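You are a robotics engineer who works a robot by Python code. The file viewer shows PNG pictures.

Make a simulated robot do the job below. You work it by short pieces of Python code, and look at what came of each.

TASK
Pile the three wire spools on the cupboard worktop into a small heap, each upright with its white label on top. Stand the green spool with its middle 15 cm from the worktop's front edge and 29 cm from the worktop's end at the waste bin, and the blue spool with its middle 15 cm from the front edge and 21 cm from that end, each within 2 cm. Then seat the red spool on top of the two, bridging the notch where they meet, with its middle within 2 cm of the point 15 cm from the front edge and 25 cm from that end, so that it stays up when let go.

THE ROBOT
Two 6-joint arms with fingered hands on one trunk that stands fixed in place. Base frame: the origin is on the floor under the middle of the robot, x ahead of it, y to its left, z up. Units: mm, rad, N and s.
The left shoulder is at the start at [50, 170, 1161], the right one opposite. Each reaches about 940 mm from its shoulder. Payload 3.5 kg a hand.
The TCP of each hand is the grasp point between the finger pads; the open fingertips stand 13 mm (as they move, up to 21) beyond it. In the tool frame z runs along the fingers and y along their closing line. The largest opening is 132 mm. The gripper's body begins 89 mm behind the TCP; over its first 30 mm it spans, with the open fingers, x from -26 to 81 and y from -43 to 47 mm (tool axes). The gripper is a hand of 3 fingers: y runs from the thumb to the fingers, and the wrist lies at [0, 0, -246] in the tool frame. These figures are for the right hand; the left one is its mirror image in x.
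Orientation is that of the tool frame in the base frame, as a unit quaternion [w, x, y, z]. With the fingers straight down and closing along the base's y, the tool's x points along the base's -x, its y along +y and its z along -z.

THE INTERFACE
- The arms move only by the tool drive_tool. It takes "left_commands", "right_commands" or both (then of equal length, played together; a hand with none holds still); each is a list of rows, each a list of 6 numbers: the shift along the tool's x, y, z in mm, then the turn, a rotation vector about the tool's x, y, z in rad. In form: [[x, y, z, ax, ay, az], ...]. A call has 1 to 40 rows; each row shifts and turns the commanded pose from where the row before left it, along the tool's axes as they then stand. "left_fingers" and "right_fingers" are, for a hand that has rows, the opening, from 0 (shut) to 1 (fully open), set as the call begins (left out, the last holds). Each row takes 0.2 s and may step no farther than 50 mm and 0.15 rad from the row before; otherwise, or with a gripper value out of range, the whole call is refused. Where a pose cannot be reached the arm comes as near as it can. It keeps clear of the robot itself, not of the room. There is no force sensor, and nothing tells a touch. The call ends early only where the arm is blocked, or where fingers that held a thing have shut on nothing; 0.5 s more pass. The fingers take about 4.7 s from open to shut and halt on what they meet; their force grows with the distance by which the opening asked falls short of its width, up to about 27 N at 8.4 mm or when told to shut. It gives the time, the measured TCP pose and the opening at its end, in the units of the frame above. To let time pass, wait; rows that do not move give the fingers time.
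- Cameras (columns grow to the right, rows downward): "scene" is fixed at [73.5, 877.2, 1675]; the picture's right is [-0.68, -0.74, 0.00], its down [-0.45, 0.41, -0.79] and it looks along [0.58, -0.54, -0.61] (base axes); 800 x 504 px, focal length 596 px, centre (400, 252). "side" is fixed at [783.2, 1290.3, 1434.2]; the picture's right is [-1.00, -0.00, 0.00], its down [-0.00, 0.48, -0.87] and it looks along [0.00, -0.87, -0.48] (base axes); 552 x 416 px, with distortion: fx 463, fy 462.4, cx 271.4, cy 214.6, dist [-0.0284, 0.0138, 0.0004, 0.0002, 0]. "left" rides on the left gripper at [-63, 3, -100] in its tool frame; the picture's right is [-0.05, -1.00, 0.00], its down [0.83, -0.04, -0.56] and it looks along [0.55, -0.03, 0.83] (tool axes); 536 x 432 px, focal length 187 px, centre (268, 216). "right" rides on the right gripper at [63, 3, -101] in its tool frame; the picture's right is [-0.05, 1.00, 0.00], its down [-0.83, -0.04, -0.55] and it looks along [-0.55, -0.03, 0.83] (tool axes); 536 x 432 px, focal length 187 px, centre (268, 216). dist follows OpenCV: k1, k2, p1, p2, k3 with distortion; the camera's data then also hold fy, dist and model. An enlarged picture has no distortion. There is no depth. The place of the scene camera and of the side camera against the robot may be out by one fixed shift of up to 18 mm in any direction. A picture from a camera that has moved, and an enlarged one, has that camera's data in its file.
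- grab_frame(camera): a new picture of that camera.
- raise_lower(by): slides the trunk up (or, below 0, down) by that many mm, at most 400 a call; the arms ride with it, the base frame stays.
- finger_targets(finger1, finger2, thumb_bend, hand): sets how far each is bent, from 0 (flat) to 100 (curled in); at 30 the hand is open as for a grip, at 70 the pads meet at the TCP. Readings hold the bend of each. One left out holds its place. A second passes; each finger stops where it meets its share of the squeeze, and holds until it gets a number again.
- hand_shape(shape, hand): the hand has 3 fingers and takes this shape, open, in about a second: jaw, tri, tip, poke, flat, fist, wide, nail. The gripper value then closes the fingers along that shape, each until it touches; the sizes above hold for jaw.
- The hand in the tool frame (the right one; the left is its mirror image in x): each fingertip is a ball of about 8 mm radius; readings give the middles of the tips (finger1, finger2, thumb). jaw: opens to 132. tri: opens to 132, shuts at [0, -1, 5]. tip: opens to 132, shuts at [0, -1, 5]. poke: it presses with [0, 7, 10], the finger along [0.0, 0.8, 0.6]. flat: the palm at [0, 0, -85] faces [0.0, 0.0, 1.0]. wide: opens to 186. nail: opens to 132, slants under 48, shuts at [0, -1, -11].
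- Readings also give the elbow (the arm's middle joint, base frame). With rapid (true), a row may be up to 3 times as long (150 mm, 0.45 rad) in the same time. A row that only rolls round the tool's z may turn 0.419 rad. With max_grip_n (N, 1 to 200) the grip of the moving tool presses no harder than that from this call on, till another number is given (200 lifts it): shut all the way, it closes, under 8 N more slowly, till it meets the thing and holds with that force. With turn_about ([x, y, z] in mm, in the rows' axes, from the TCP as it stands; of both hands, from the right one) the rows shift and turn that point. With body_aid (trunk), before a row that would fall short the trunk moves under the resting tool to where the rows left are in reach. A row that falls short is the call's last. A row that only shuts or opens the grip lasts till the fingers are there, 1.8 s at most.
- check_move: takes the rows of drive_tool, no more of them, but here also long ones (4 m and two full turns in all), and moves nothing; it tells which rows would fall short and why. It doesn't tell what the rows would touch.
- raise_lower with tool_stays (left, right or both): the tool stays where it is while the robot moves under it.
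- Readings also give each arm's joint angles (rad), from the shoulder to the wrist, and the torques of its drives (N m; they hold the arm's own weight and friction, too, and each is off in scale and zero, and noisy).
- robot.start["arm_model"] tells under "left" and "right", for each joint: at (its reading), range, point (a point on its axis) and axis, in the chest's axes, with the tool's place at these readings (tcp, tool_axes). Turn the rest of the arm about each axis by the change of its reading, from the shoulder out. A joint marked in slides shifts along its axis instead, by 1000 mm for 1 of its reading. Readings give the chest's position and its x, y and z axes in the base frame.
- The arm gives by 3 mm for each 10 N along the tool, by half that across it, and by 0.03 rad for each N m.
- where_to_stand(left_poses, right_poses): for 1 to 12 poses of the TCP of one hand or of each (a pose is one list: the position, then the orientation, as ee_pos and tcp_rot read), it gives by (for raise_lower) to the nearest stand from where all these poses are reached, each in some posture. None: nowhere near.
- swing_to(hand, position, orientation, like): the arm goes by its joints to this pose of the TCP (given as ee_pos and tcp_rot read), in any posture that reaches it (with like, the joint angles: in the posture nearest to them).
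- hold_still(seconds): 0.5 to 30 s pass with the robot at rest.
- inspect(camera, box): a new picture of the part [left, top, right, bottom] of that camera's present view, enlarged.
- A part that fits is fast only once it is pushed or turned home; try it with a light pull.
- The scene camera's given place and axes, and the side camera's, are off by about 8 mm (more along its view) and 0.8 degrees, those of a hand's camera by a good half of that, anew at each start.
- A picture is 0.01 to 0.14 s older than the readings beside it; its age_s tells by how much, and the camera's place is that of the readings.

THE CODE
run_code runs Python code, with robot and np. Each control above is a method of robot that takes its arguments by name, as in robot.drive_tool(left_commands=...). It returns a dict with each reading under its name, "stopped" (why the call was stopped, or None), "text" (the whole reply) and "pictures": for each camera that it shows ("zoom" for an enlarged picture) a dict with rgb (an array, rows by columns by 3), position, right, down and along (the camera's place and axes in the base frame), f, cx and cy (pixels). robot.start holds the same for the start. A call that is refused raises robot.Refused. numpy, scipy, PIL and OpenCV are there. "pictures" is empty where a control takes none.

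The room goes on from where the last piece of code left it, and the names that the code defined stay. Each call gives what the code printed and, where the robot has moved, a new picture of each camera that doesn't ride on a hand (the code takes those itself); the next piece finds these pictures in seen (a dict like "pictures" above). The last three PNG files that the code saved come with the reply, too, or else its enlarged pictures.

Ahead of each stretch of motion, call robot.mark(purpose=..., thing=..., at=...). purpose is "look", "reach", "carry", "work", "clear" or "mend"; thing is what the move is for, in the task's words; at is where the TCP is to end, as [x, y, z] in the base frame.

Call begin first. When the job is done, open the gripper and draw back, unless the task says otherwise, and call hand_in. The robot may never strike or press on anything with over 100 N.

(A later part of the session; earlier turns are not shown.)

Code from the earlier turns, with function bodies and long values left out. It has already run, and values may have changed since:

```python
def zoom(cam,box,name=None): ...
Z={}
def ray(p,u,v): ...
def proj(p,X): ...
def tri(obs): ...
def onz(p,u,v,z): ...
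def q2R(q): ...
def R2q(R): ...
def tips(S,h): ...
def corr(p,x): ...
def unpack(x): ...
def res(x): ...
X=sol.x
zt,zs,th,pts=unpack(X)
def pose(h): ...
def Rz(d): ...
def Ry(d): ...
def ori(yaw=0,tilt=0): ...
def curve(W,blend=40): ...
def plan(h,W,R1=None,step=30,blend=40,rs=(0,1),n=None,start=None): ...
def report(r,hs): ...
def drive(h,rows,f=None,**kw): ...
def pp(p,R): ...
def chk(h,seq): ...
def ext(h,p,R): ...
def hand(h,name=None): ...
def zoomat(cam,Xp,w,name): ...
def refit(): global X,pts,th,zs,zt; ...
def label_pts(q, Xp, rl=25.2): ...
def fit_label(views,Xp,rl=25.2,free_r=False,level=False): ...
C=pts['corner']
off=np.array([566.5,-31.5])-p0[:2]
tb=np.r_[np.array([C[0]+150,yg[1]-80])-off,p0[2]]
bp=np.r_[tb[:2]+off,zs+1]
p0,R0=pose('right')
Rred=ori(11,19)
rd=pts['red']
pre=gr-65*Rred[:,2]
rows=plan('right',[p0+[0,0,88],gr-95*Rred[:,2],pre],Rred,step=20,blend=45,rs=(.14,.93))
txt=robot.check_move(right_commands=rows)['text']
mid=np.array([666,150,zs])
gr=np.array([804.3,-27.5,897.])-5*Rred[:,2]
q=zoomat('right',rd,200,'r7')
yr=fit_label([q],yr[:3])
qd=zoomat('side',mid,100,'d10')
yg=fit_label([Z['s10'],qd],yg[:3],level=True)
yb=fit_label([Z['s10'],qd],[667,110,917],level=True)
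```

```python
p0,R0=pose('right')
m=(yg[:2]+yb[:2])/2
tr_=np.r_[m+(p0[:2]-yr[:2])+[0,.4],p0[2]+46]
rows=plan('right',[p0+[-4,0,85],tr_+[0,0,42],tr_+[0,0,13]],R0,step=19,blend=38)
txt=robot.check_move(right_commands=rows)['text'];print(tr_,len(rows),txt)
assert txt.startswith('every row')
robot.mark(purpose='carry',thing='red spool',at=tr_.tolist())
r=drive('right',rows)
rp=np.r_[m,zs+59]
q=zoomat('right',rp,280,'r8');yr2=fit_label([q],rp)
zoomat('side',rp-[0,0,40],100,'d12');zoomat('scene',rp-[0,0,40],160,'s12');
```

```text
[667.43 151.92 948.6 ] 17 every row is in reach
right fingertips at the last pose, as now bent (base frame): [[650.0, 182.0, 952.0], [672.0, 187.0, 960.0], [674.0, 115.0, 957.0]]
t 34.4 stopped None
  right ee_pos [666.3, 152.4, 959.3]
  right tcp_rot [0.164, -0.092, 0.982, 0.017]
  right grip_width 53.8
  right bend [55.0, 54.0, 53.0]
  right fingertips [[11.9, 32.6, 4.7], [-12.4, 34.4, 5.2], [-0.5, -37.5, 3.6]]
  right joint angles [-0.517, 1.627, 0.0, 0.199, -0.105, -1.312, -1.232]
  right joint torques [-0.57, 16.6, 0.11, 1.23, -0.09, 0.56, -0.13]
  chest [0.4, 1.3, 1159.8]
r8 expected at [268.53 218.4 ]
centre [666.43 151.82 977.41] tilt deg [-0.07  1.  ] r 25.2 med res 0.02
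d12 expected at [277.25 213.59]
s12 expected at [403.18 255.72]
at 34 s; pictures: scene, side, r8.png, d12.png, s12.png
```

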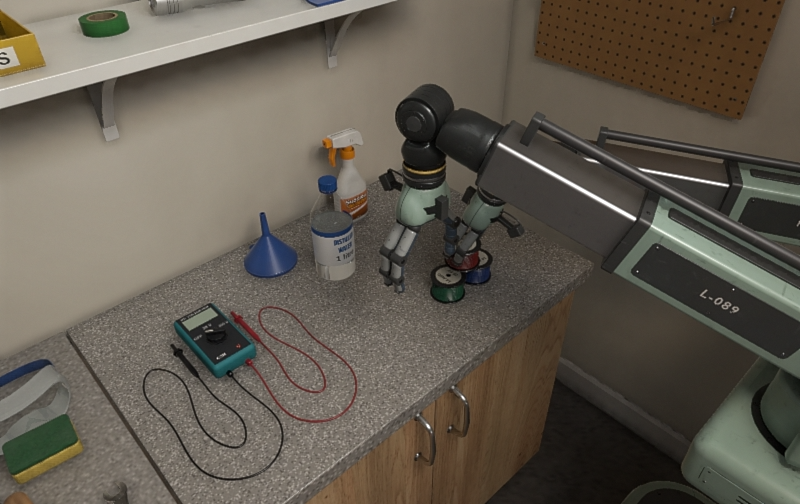

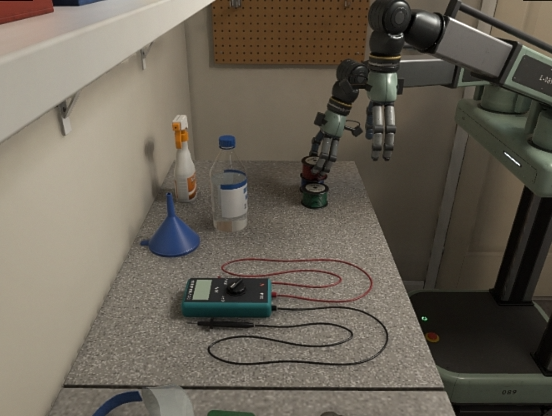

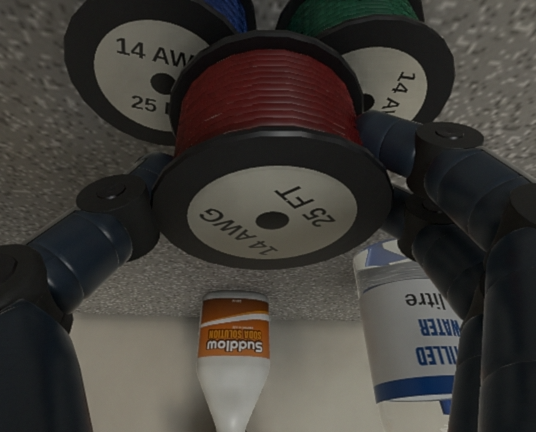

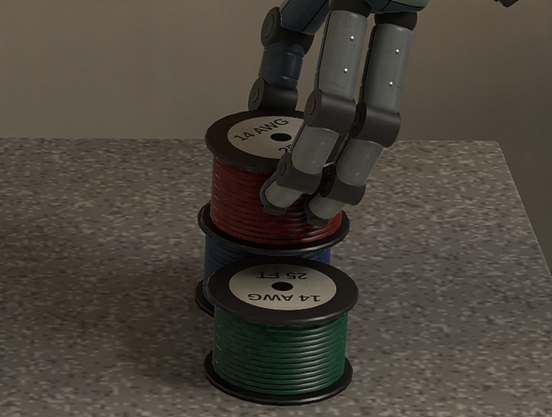

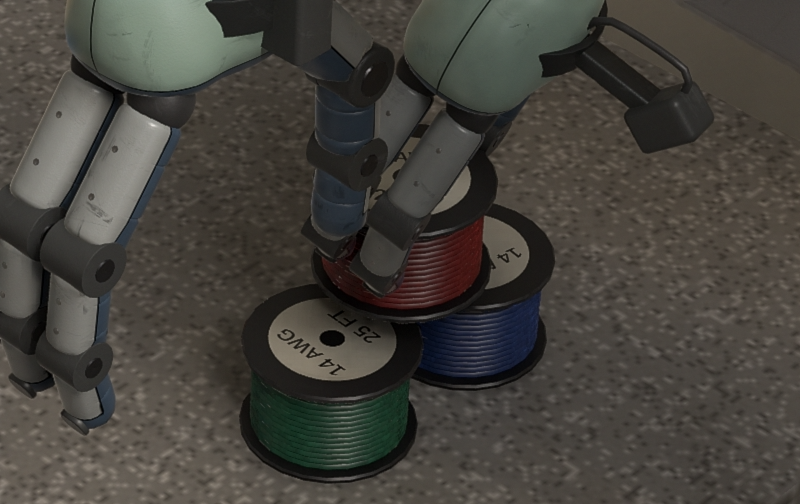

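```python
a=np.linspace(0,2*np.pi,360)
for H in (44,45,46,47):
    ring=np.c_[yg[0]+35.5*np.cos(a),yg[1]+35.5*np.sin(a),np.full(360,yg[2]-H)]
    print(H,proj(corr(Z['s10'],X),ring)[:,1].max().round(1),'(seen 469)')
p0,R0=pose('right')
robot.mark(purpose='carry',thing='red spool',at=(p0+[0.3,0,-13.6]).tolist())
r=drive('right',plan('right',[p0+[0.3,0,-13.6]],R0,n=4))
rp=np.r_[m,zs+46]
q=zoomat('right',rp,280,'r9');yr3=fit_label([q],rp)
zoomat('side',rp-[0,0,40],92,'d13');zoomat('scene',rp-[0,0,40],134,'s13');
```

```text
44 469.1 (seen 469)
45 471.2 (seen 469)
46 473.3 (seen 469)
47 475.5 (seen 469)
t 35.6 stopped None
  right ee_pos [666.3, 152.1, 947.7]
  right tcp_rot [0.163, -0.093, 0.982, 0.018]
  right grip_width 53.8
  right bend [55.0, 54.0, 53.0]
  right fingertips [[11.9, 32.6, 4.7], [-12.4, 34.4, 5.2], [-0.5, -37.5, 3.6]]
  right joint angles [-0.517, 1.604, 0.0, 0.199, -0.105, -1.29, -1.229]
  right joint torques [-0.73, 16.01, -0.15, 0.79, -0.03, 0.4, -0.1]
  chest [0.3, 1.3, 1159.8]
r9 expected at [269.69 216.65]
centre [667.06 152.17 962.64] tilt deg [0.   0.73] r 25.2 med res 0.03
d13 expected at [275.88 210.92]
s13 expected at [401.62 256.95]
at 36 s; pictures: scene, side, r9.png, d13.png, s13.png
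```

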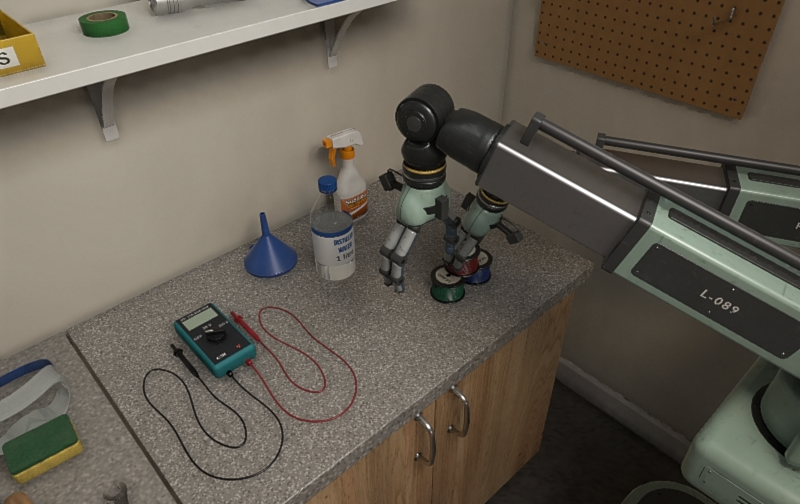

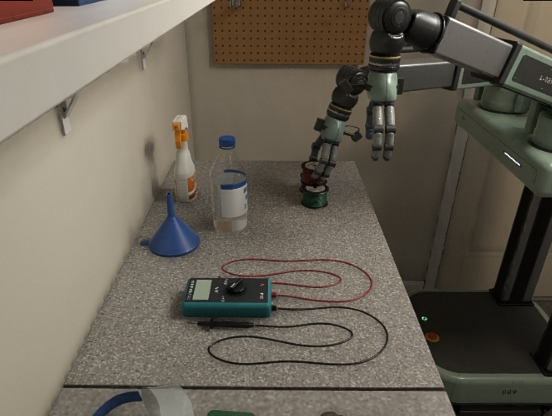

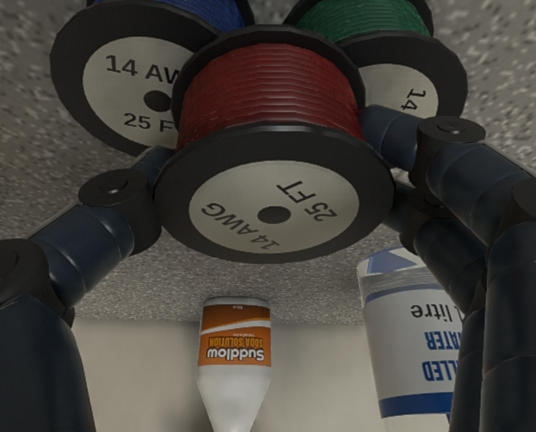

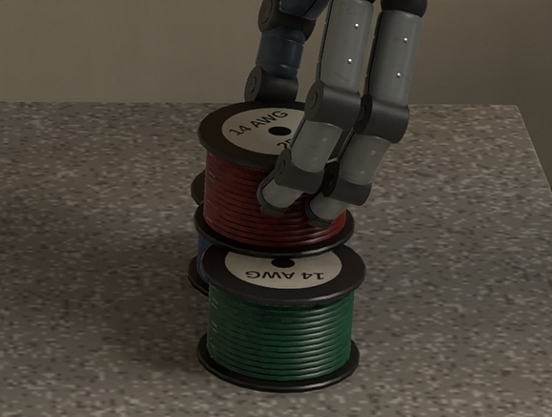

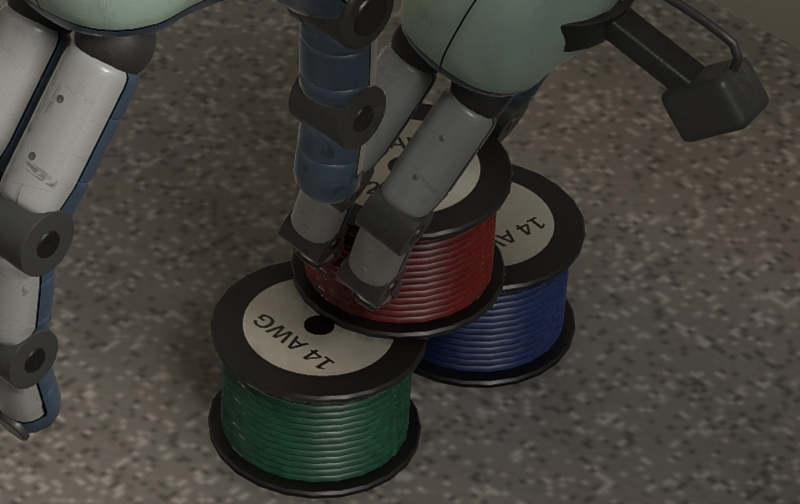

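```python
p0,R0=pose('right')
end=[590,20,1080]
rows=plan('right',[p0-105*R0[:,2],end],R0,step=22,blend=45)
txt=robot.check_move(right_commands=rows)['text'];assert txt.startswith('every row'),txt
robot.mark(purpose='clear',thing='red spool',at=end)
r=drive('right',[[0]*6],f=0.85)
r=drive('right',rows,f=1.0)
rp=np.r_[m,zs+44]
qd=zoomat('side',rp-[0,0,40],110,'d14');qs=zoomat('scene',rp-[0,0,40],150,'s14')
yr4=fit_label([qs,qd],rp,level=True)
hand('right')
print('from corner: green',yg[:2]-C[:2],'blue',yb[:2]-C[:2],'red',yr4[:2]-C[:2])
for n,y in (('green',yg),('blue',yb)): print(n,'hub expected in s14',proj(corr(qs,X),y[:3]))
```

```text
t 37.2 stopped None
  right ee_pos [665.8, 151.9, 947.8]
  right tcp_rot [0.164, -0.093, 0.982, 0.017]
  right grip_width 112.4
  right bend [36.0, 36.0, 36.0]
  right fingertips [[12.1, 64.1, 4.6], [-12.0, 64.5, 5.2], [0.1, -65.3, 4.0]]
  right joint angles [-0.517, 1.604, 0.0, 0.197, -0.105, -1.29, -1.229]
  right joint torques [-0.86, 15.67, -0.19, 0.52, -0.08, 0.36, -0.07]
  chest [0.2, 1.3, 1159.8]
t 39.9 stopped None
  right ee_pos [589.1, 20.6, 1078.6]
  right tcp_rot [0.164, -0.093, 0.982, 0.018]
  right grip_width 132.0
  right bend [30.0, 30.0, 29.0]
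  right fingertips [[12.2, 74.0, 5.3], [-12.5, 74.4, 6.2], [0.3, -74.8, 3.5]]
  right joint angles [-0.361, 1.869, 0.0, 0.096, -0.051, -1.543, -1.405]
  right joint torques [-0.63, 13.28, -0.11, 7.28, -0.15, 0.23, -0.1]
  chest [0.1, 1.1, 1159.8]
d14 expected at [275.48 211.47]
s14 expected at [401.07 255.26]
centre [667.59 152.19 961.99] tilt deg [0. 0.] r 25.2 med res 0.13
from corner: green [150.55 295.13] blue [151.   215.02] red [151.44 256.35]
green hub expected in s14 [327.24 311.82]
blue hub expected in s14 [470.99 218.59]
at 40 s; pictures: scene, side, d14.png, s14.png, right.png
```

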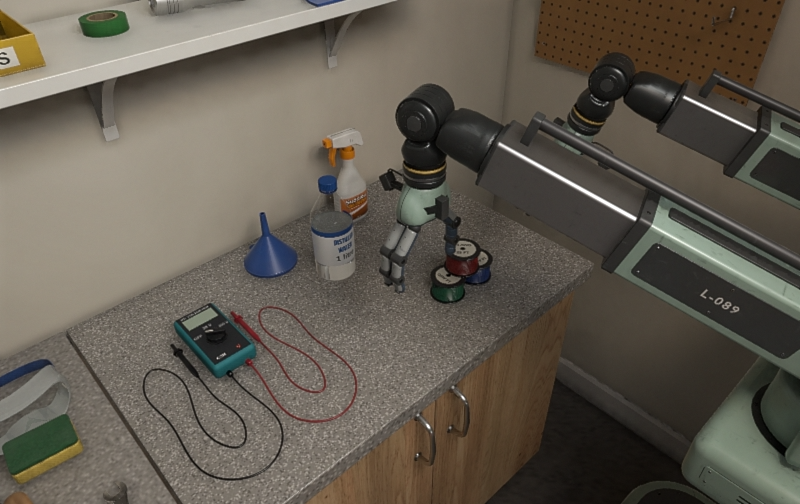

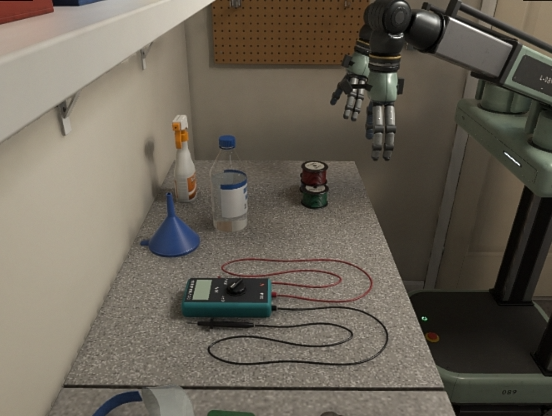

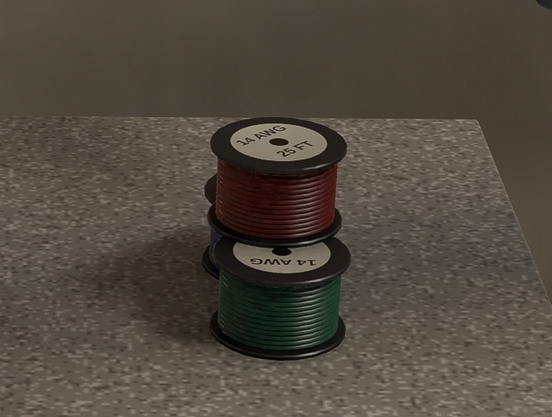

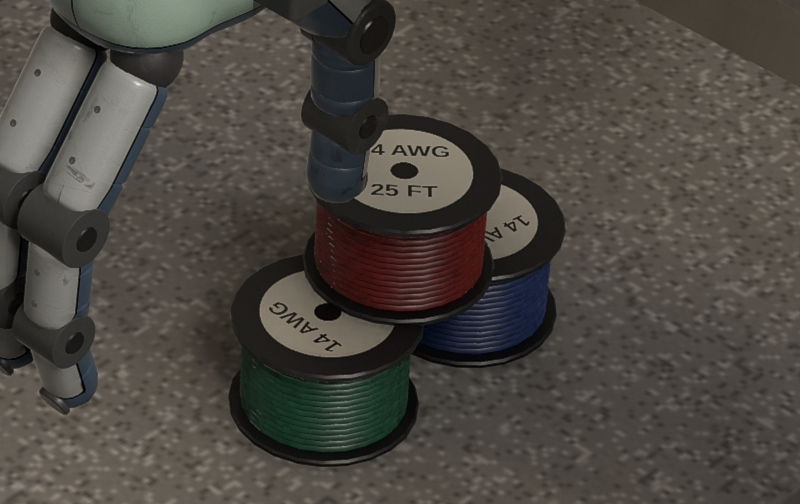

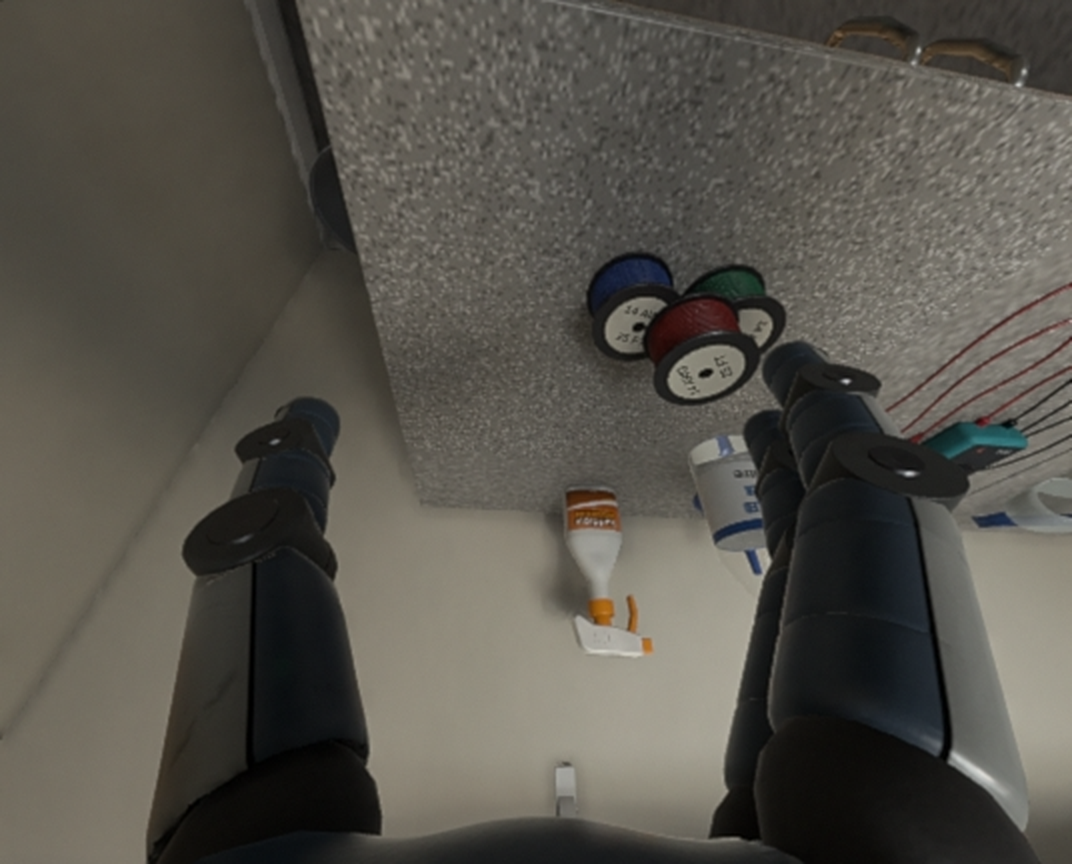

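```python
p=robot.grab_frame(camera='right')['pictures']['right'];p['cam']='right';p=corr(p,X)
e=onz(p,355/2,250/2,873);f=onz(p,800/2,55/2,873)
for n,uv,z in (('red',(706,373),961.5),('blue',(640,327),917)):
    c=onz(p,uv[0]/2,uv[1]/2,z);print(n,round(c[0]-f[0]),round(c[1]-e[1]))
```

```text
red 150 257
blue 149 217
at 40 s; pictures: none, as the robot has not moved
```

Request:
hand_in()

```text
Handed in.
```

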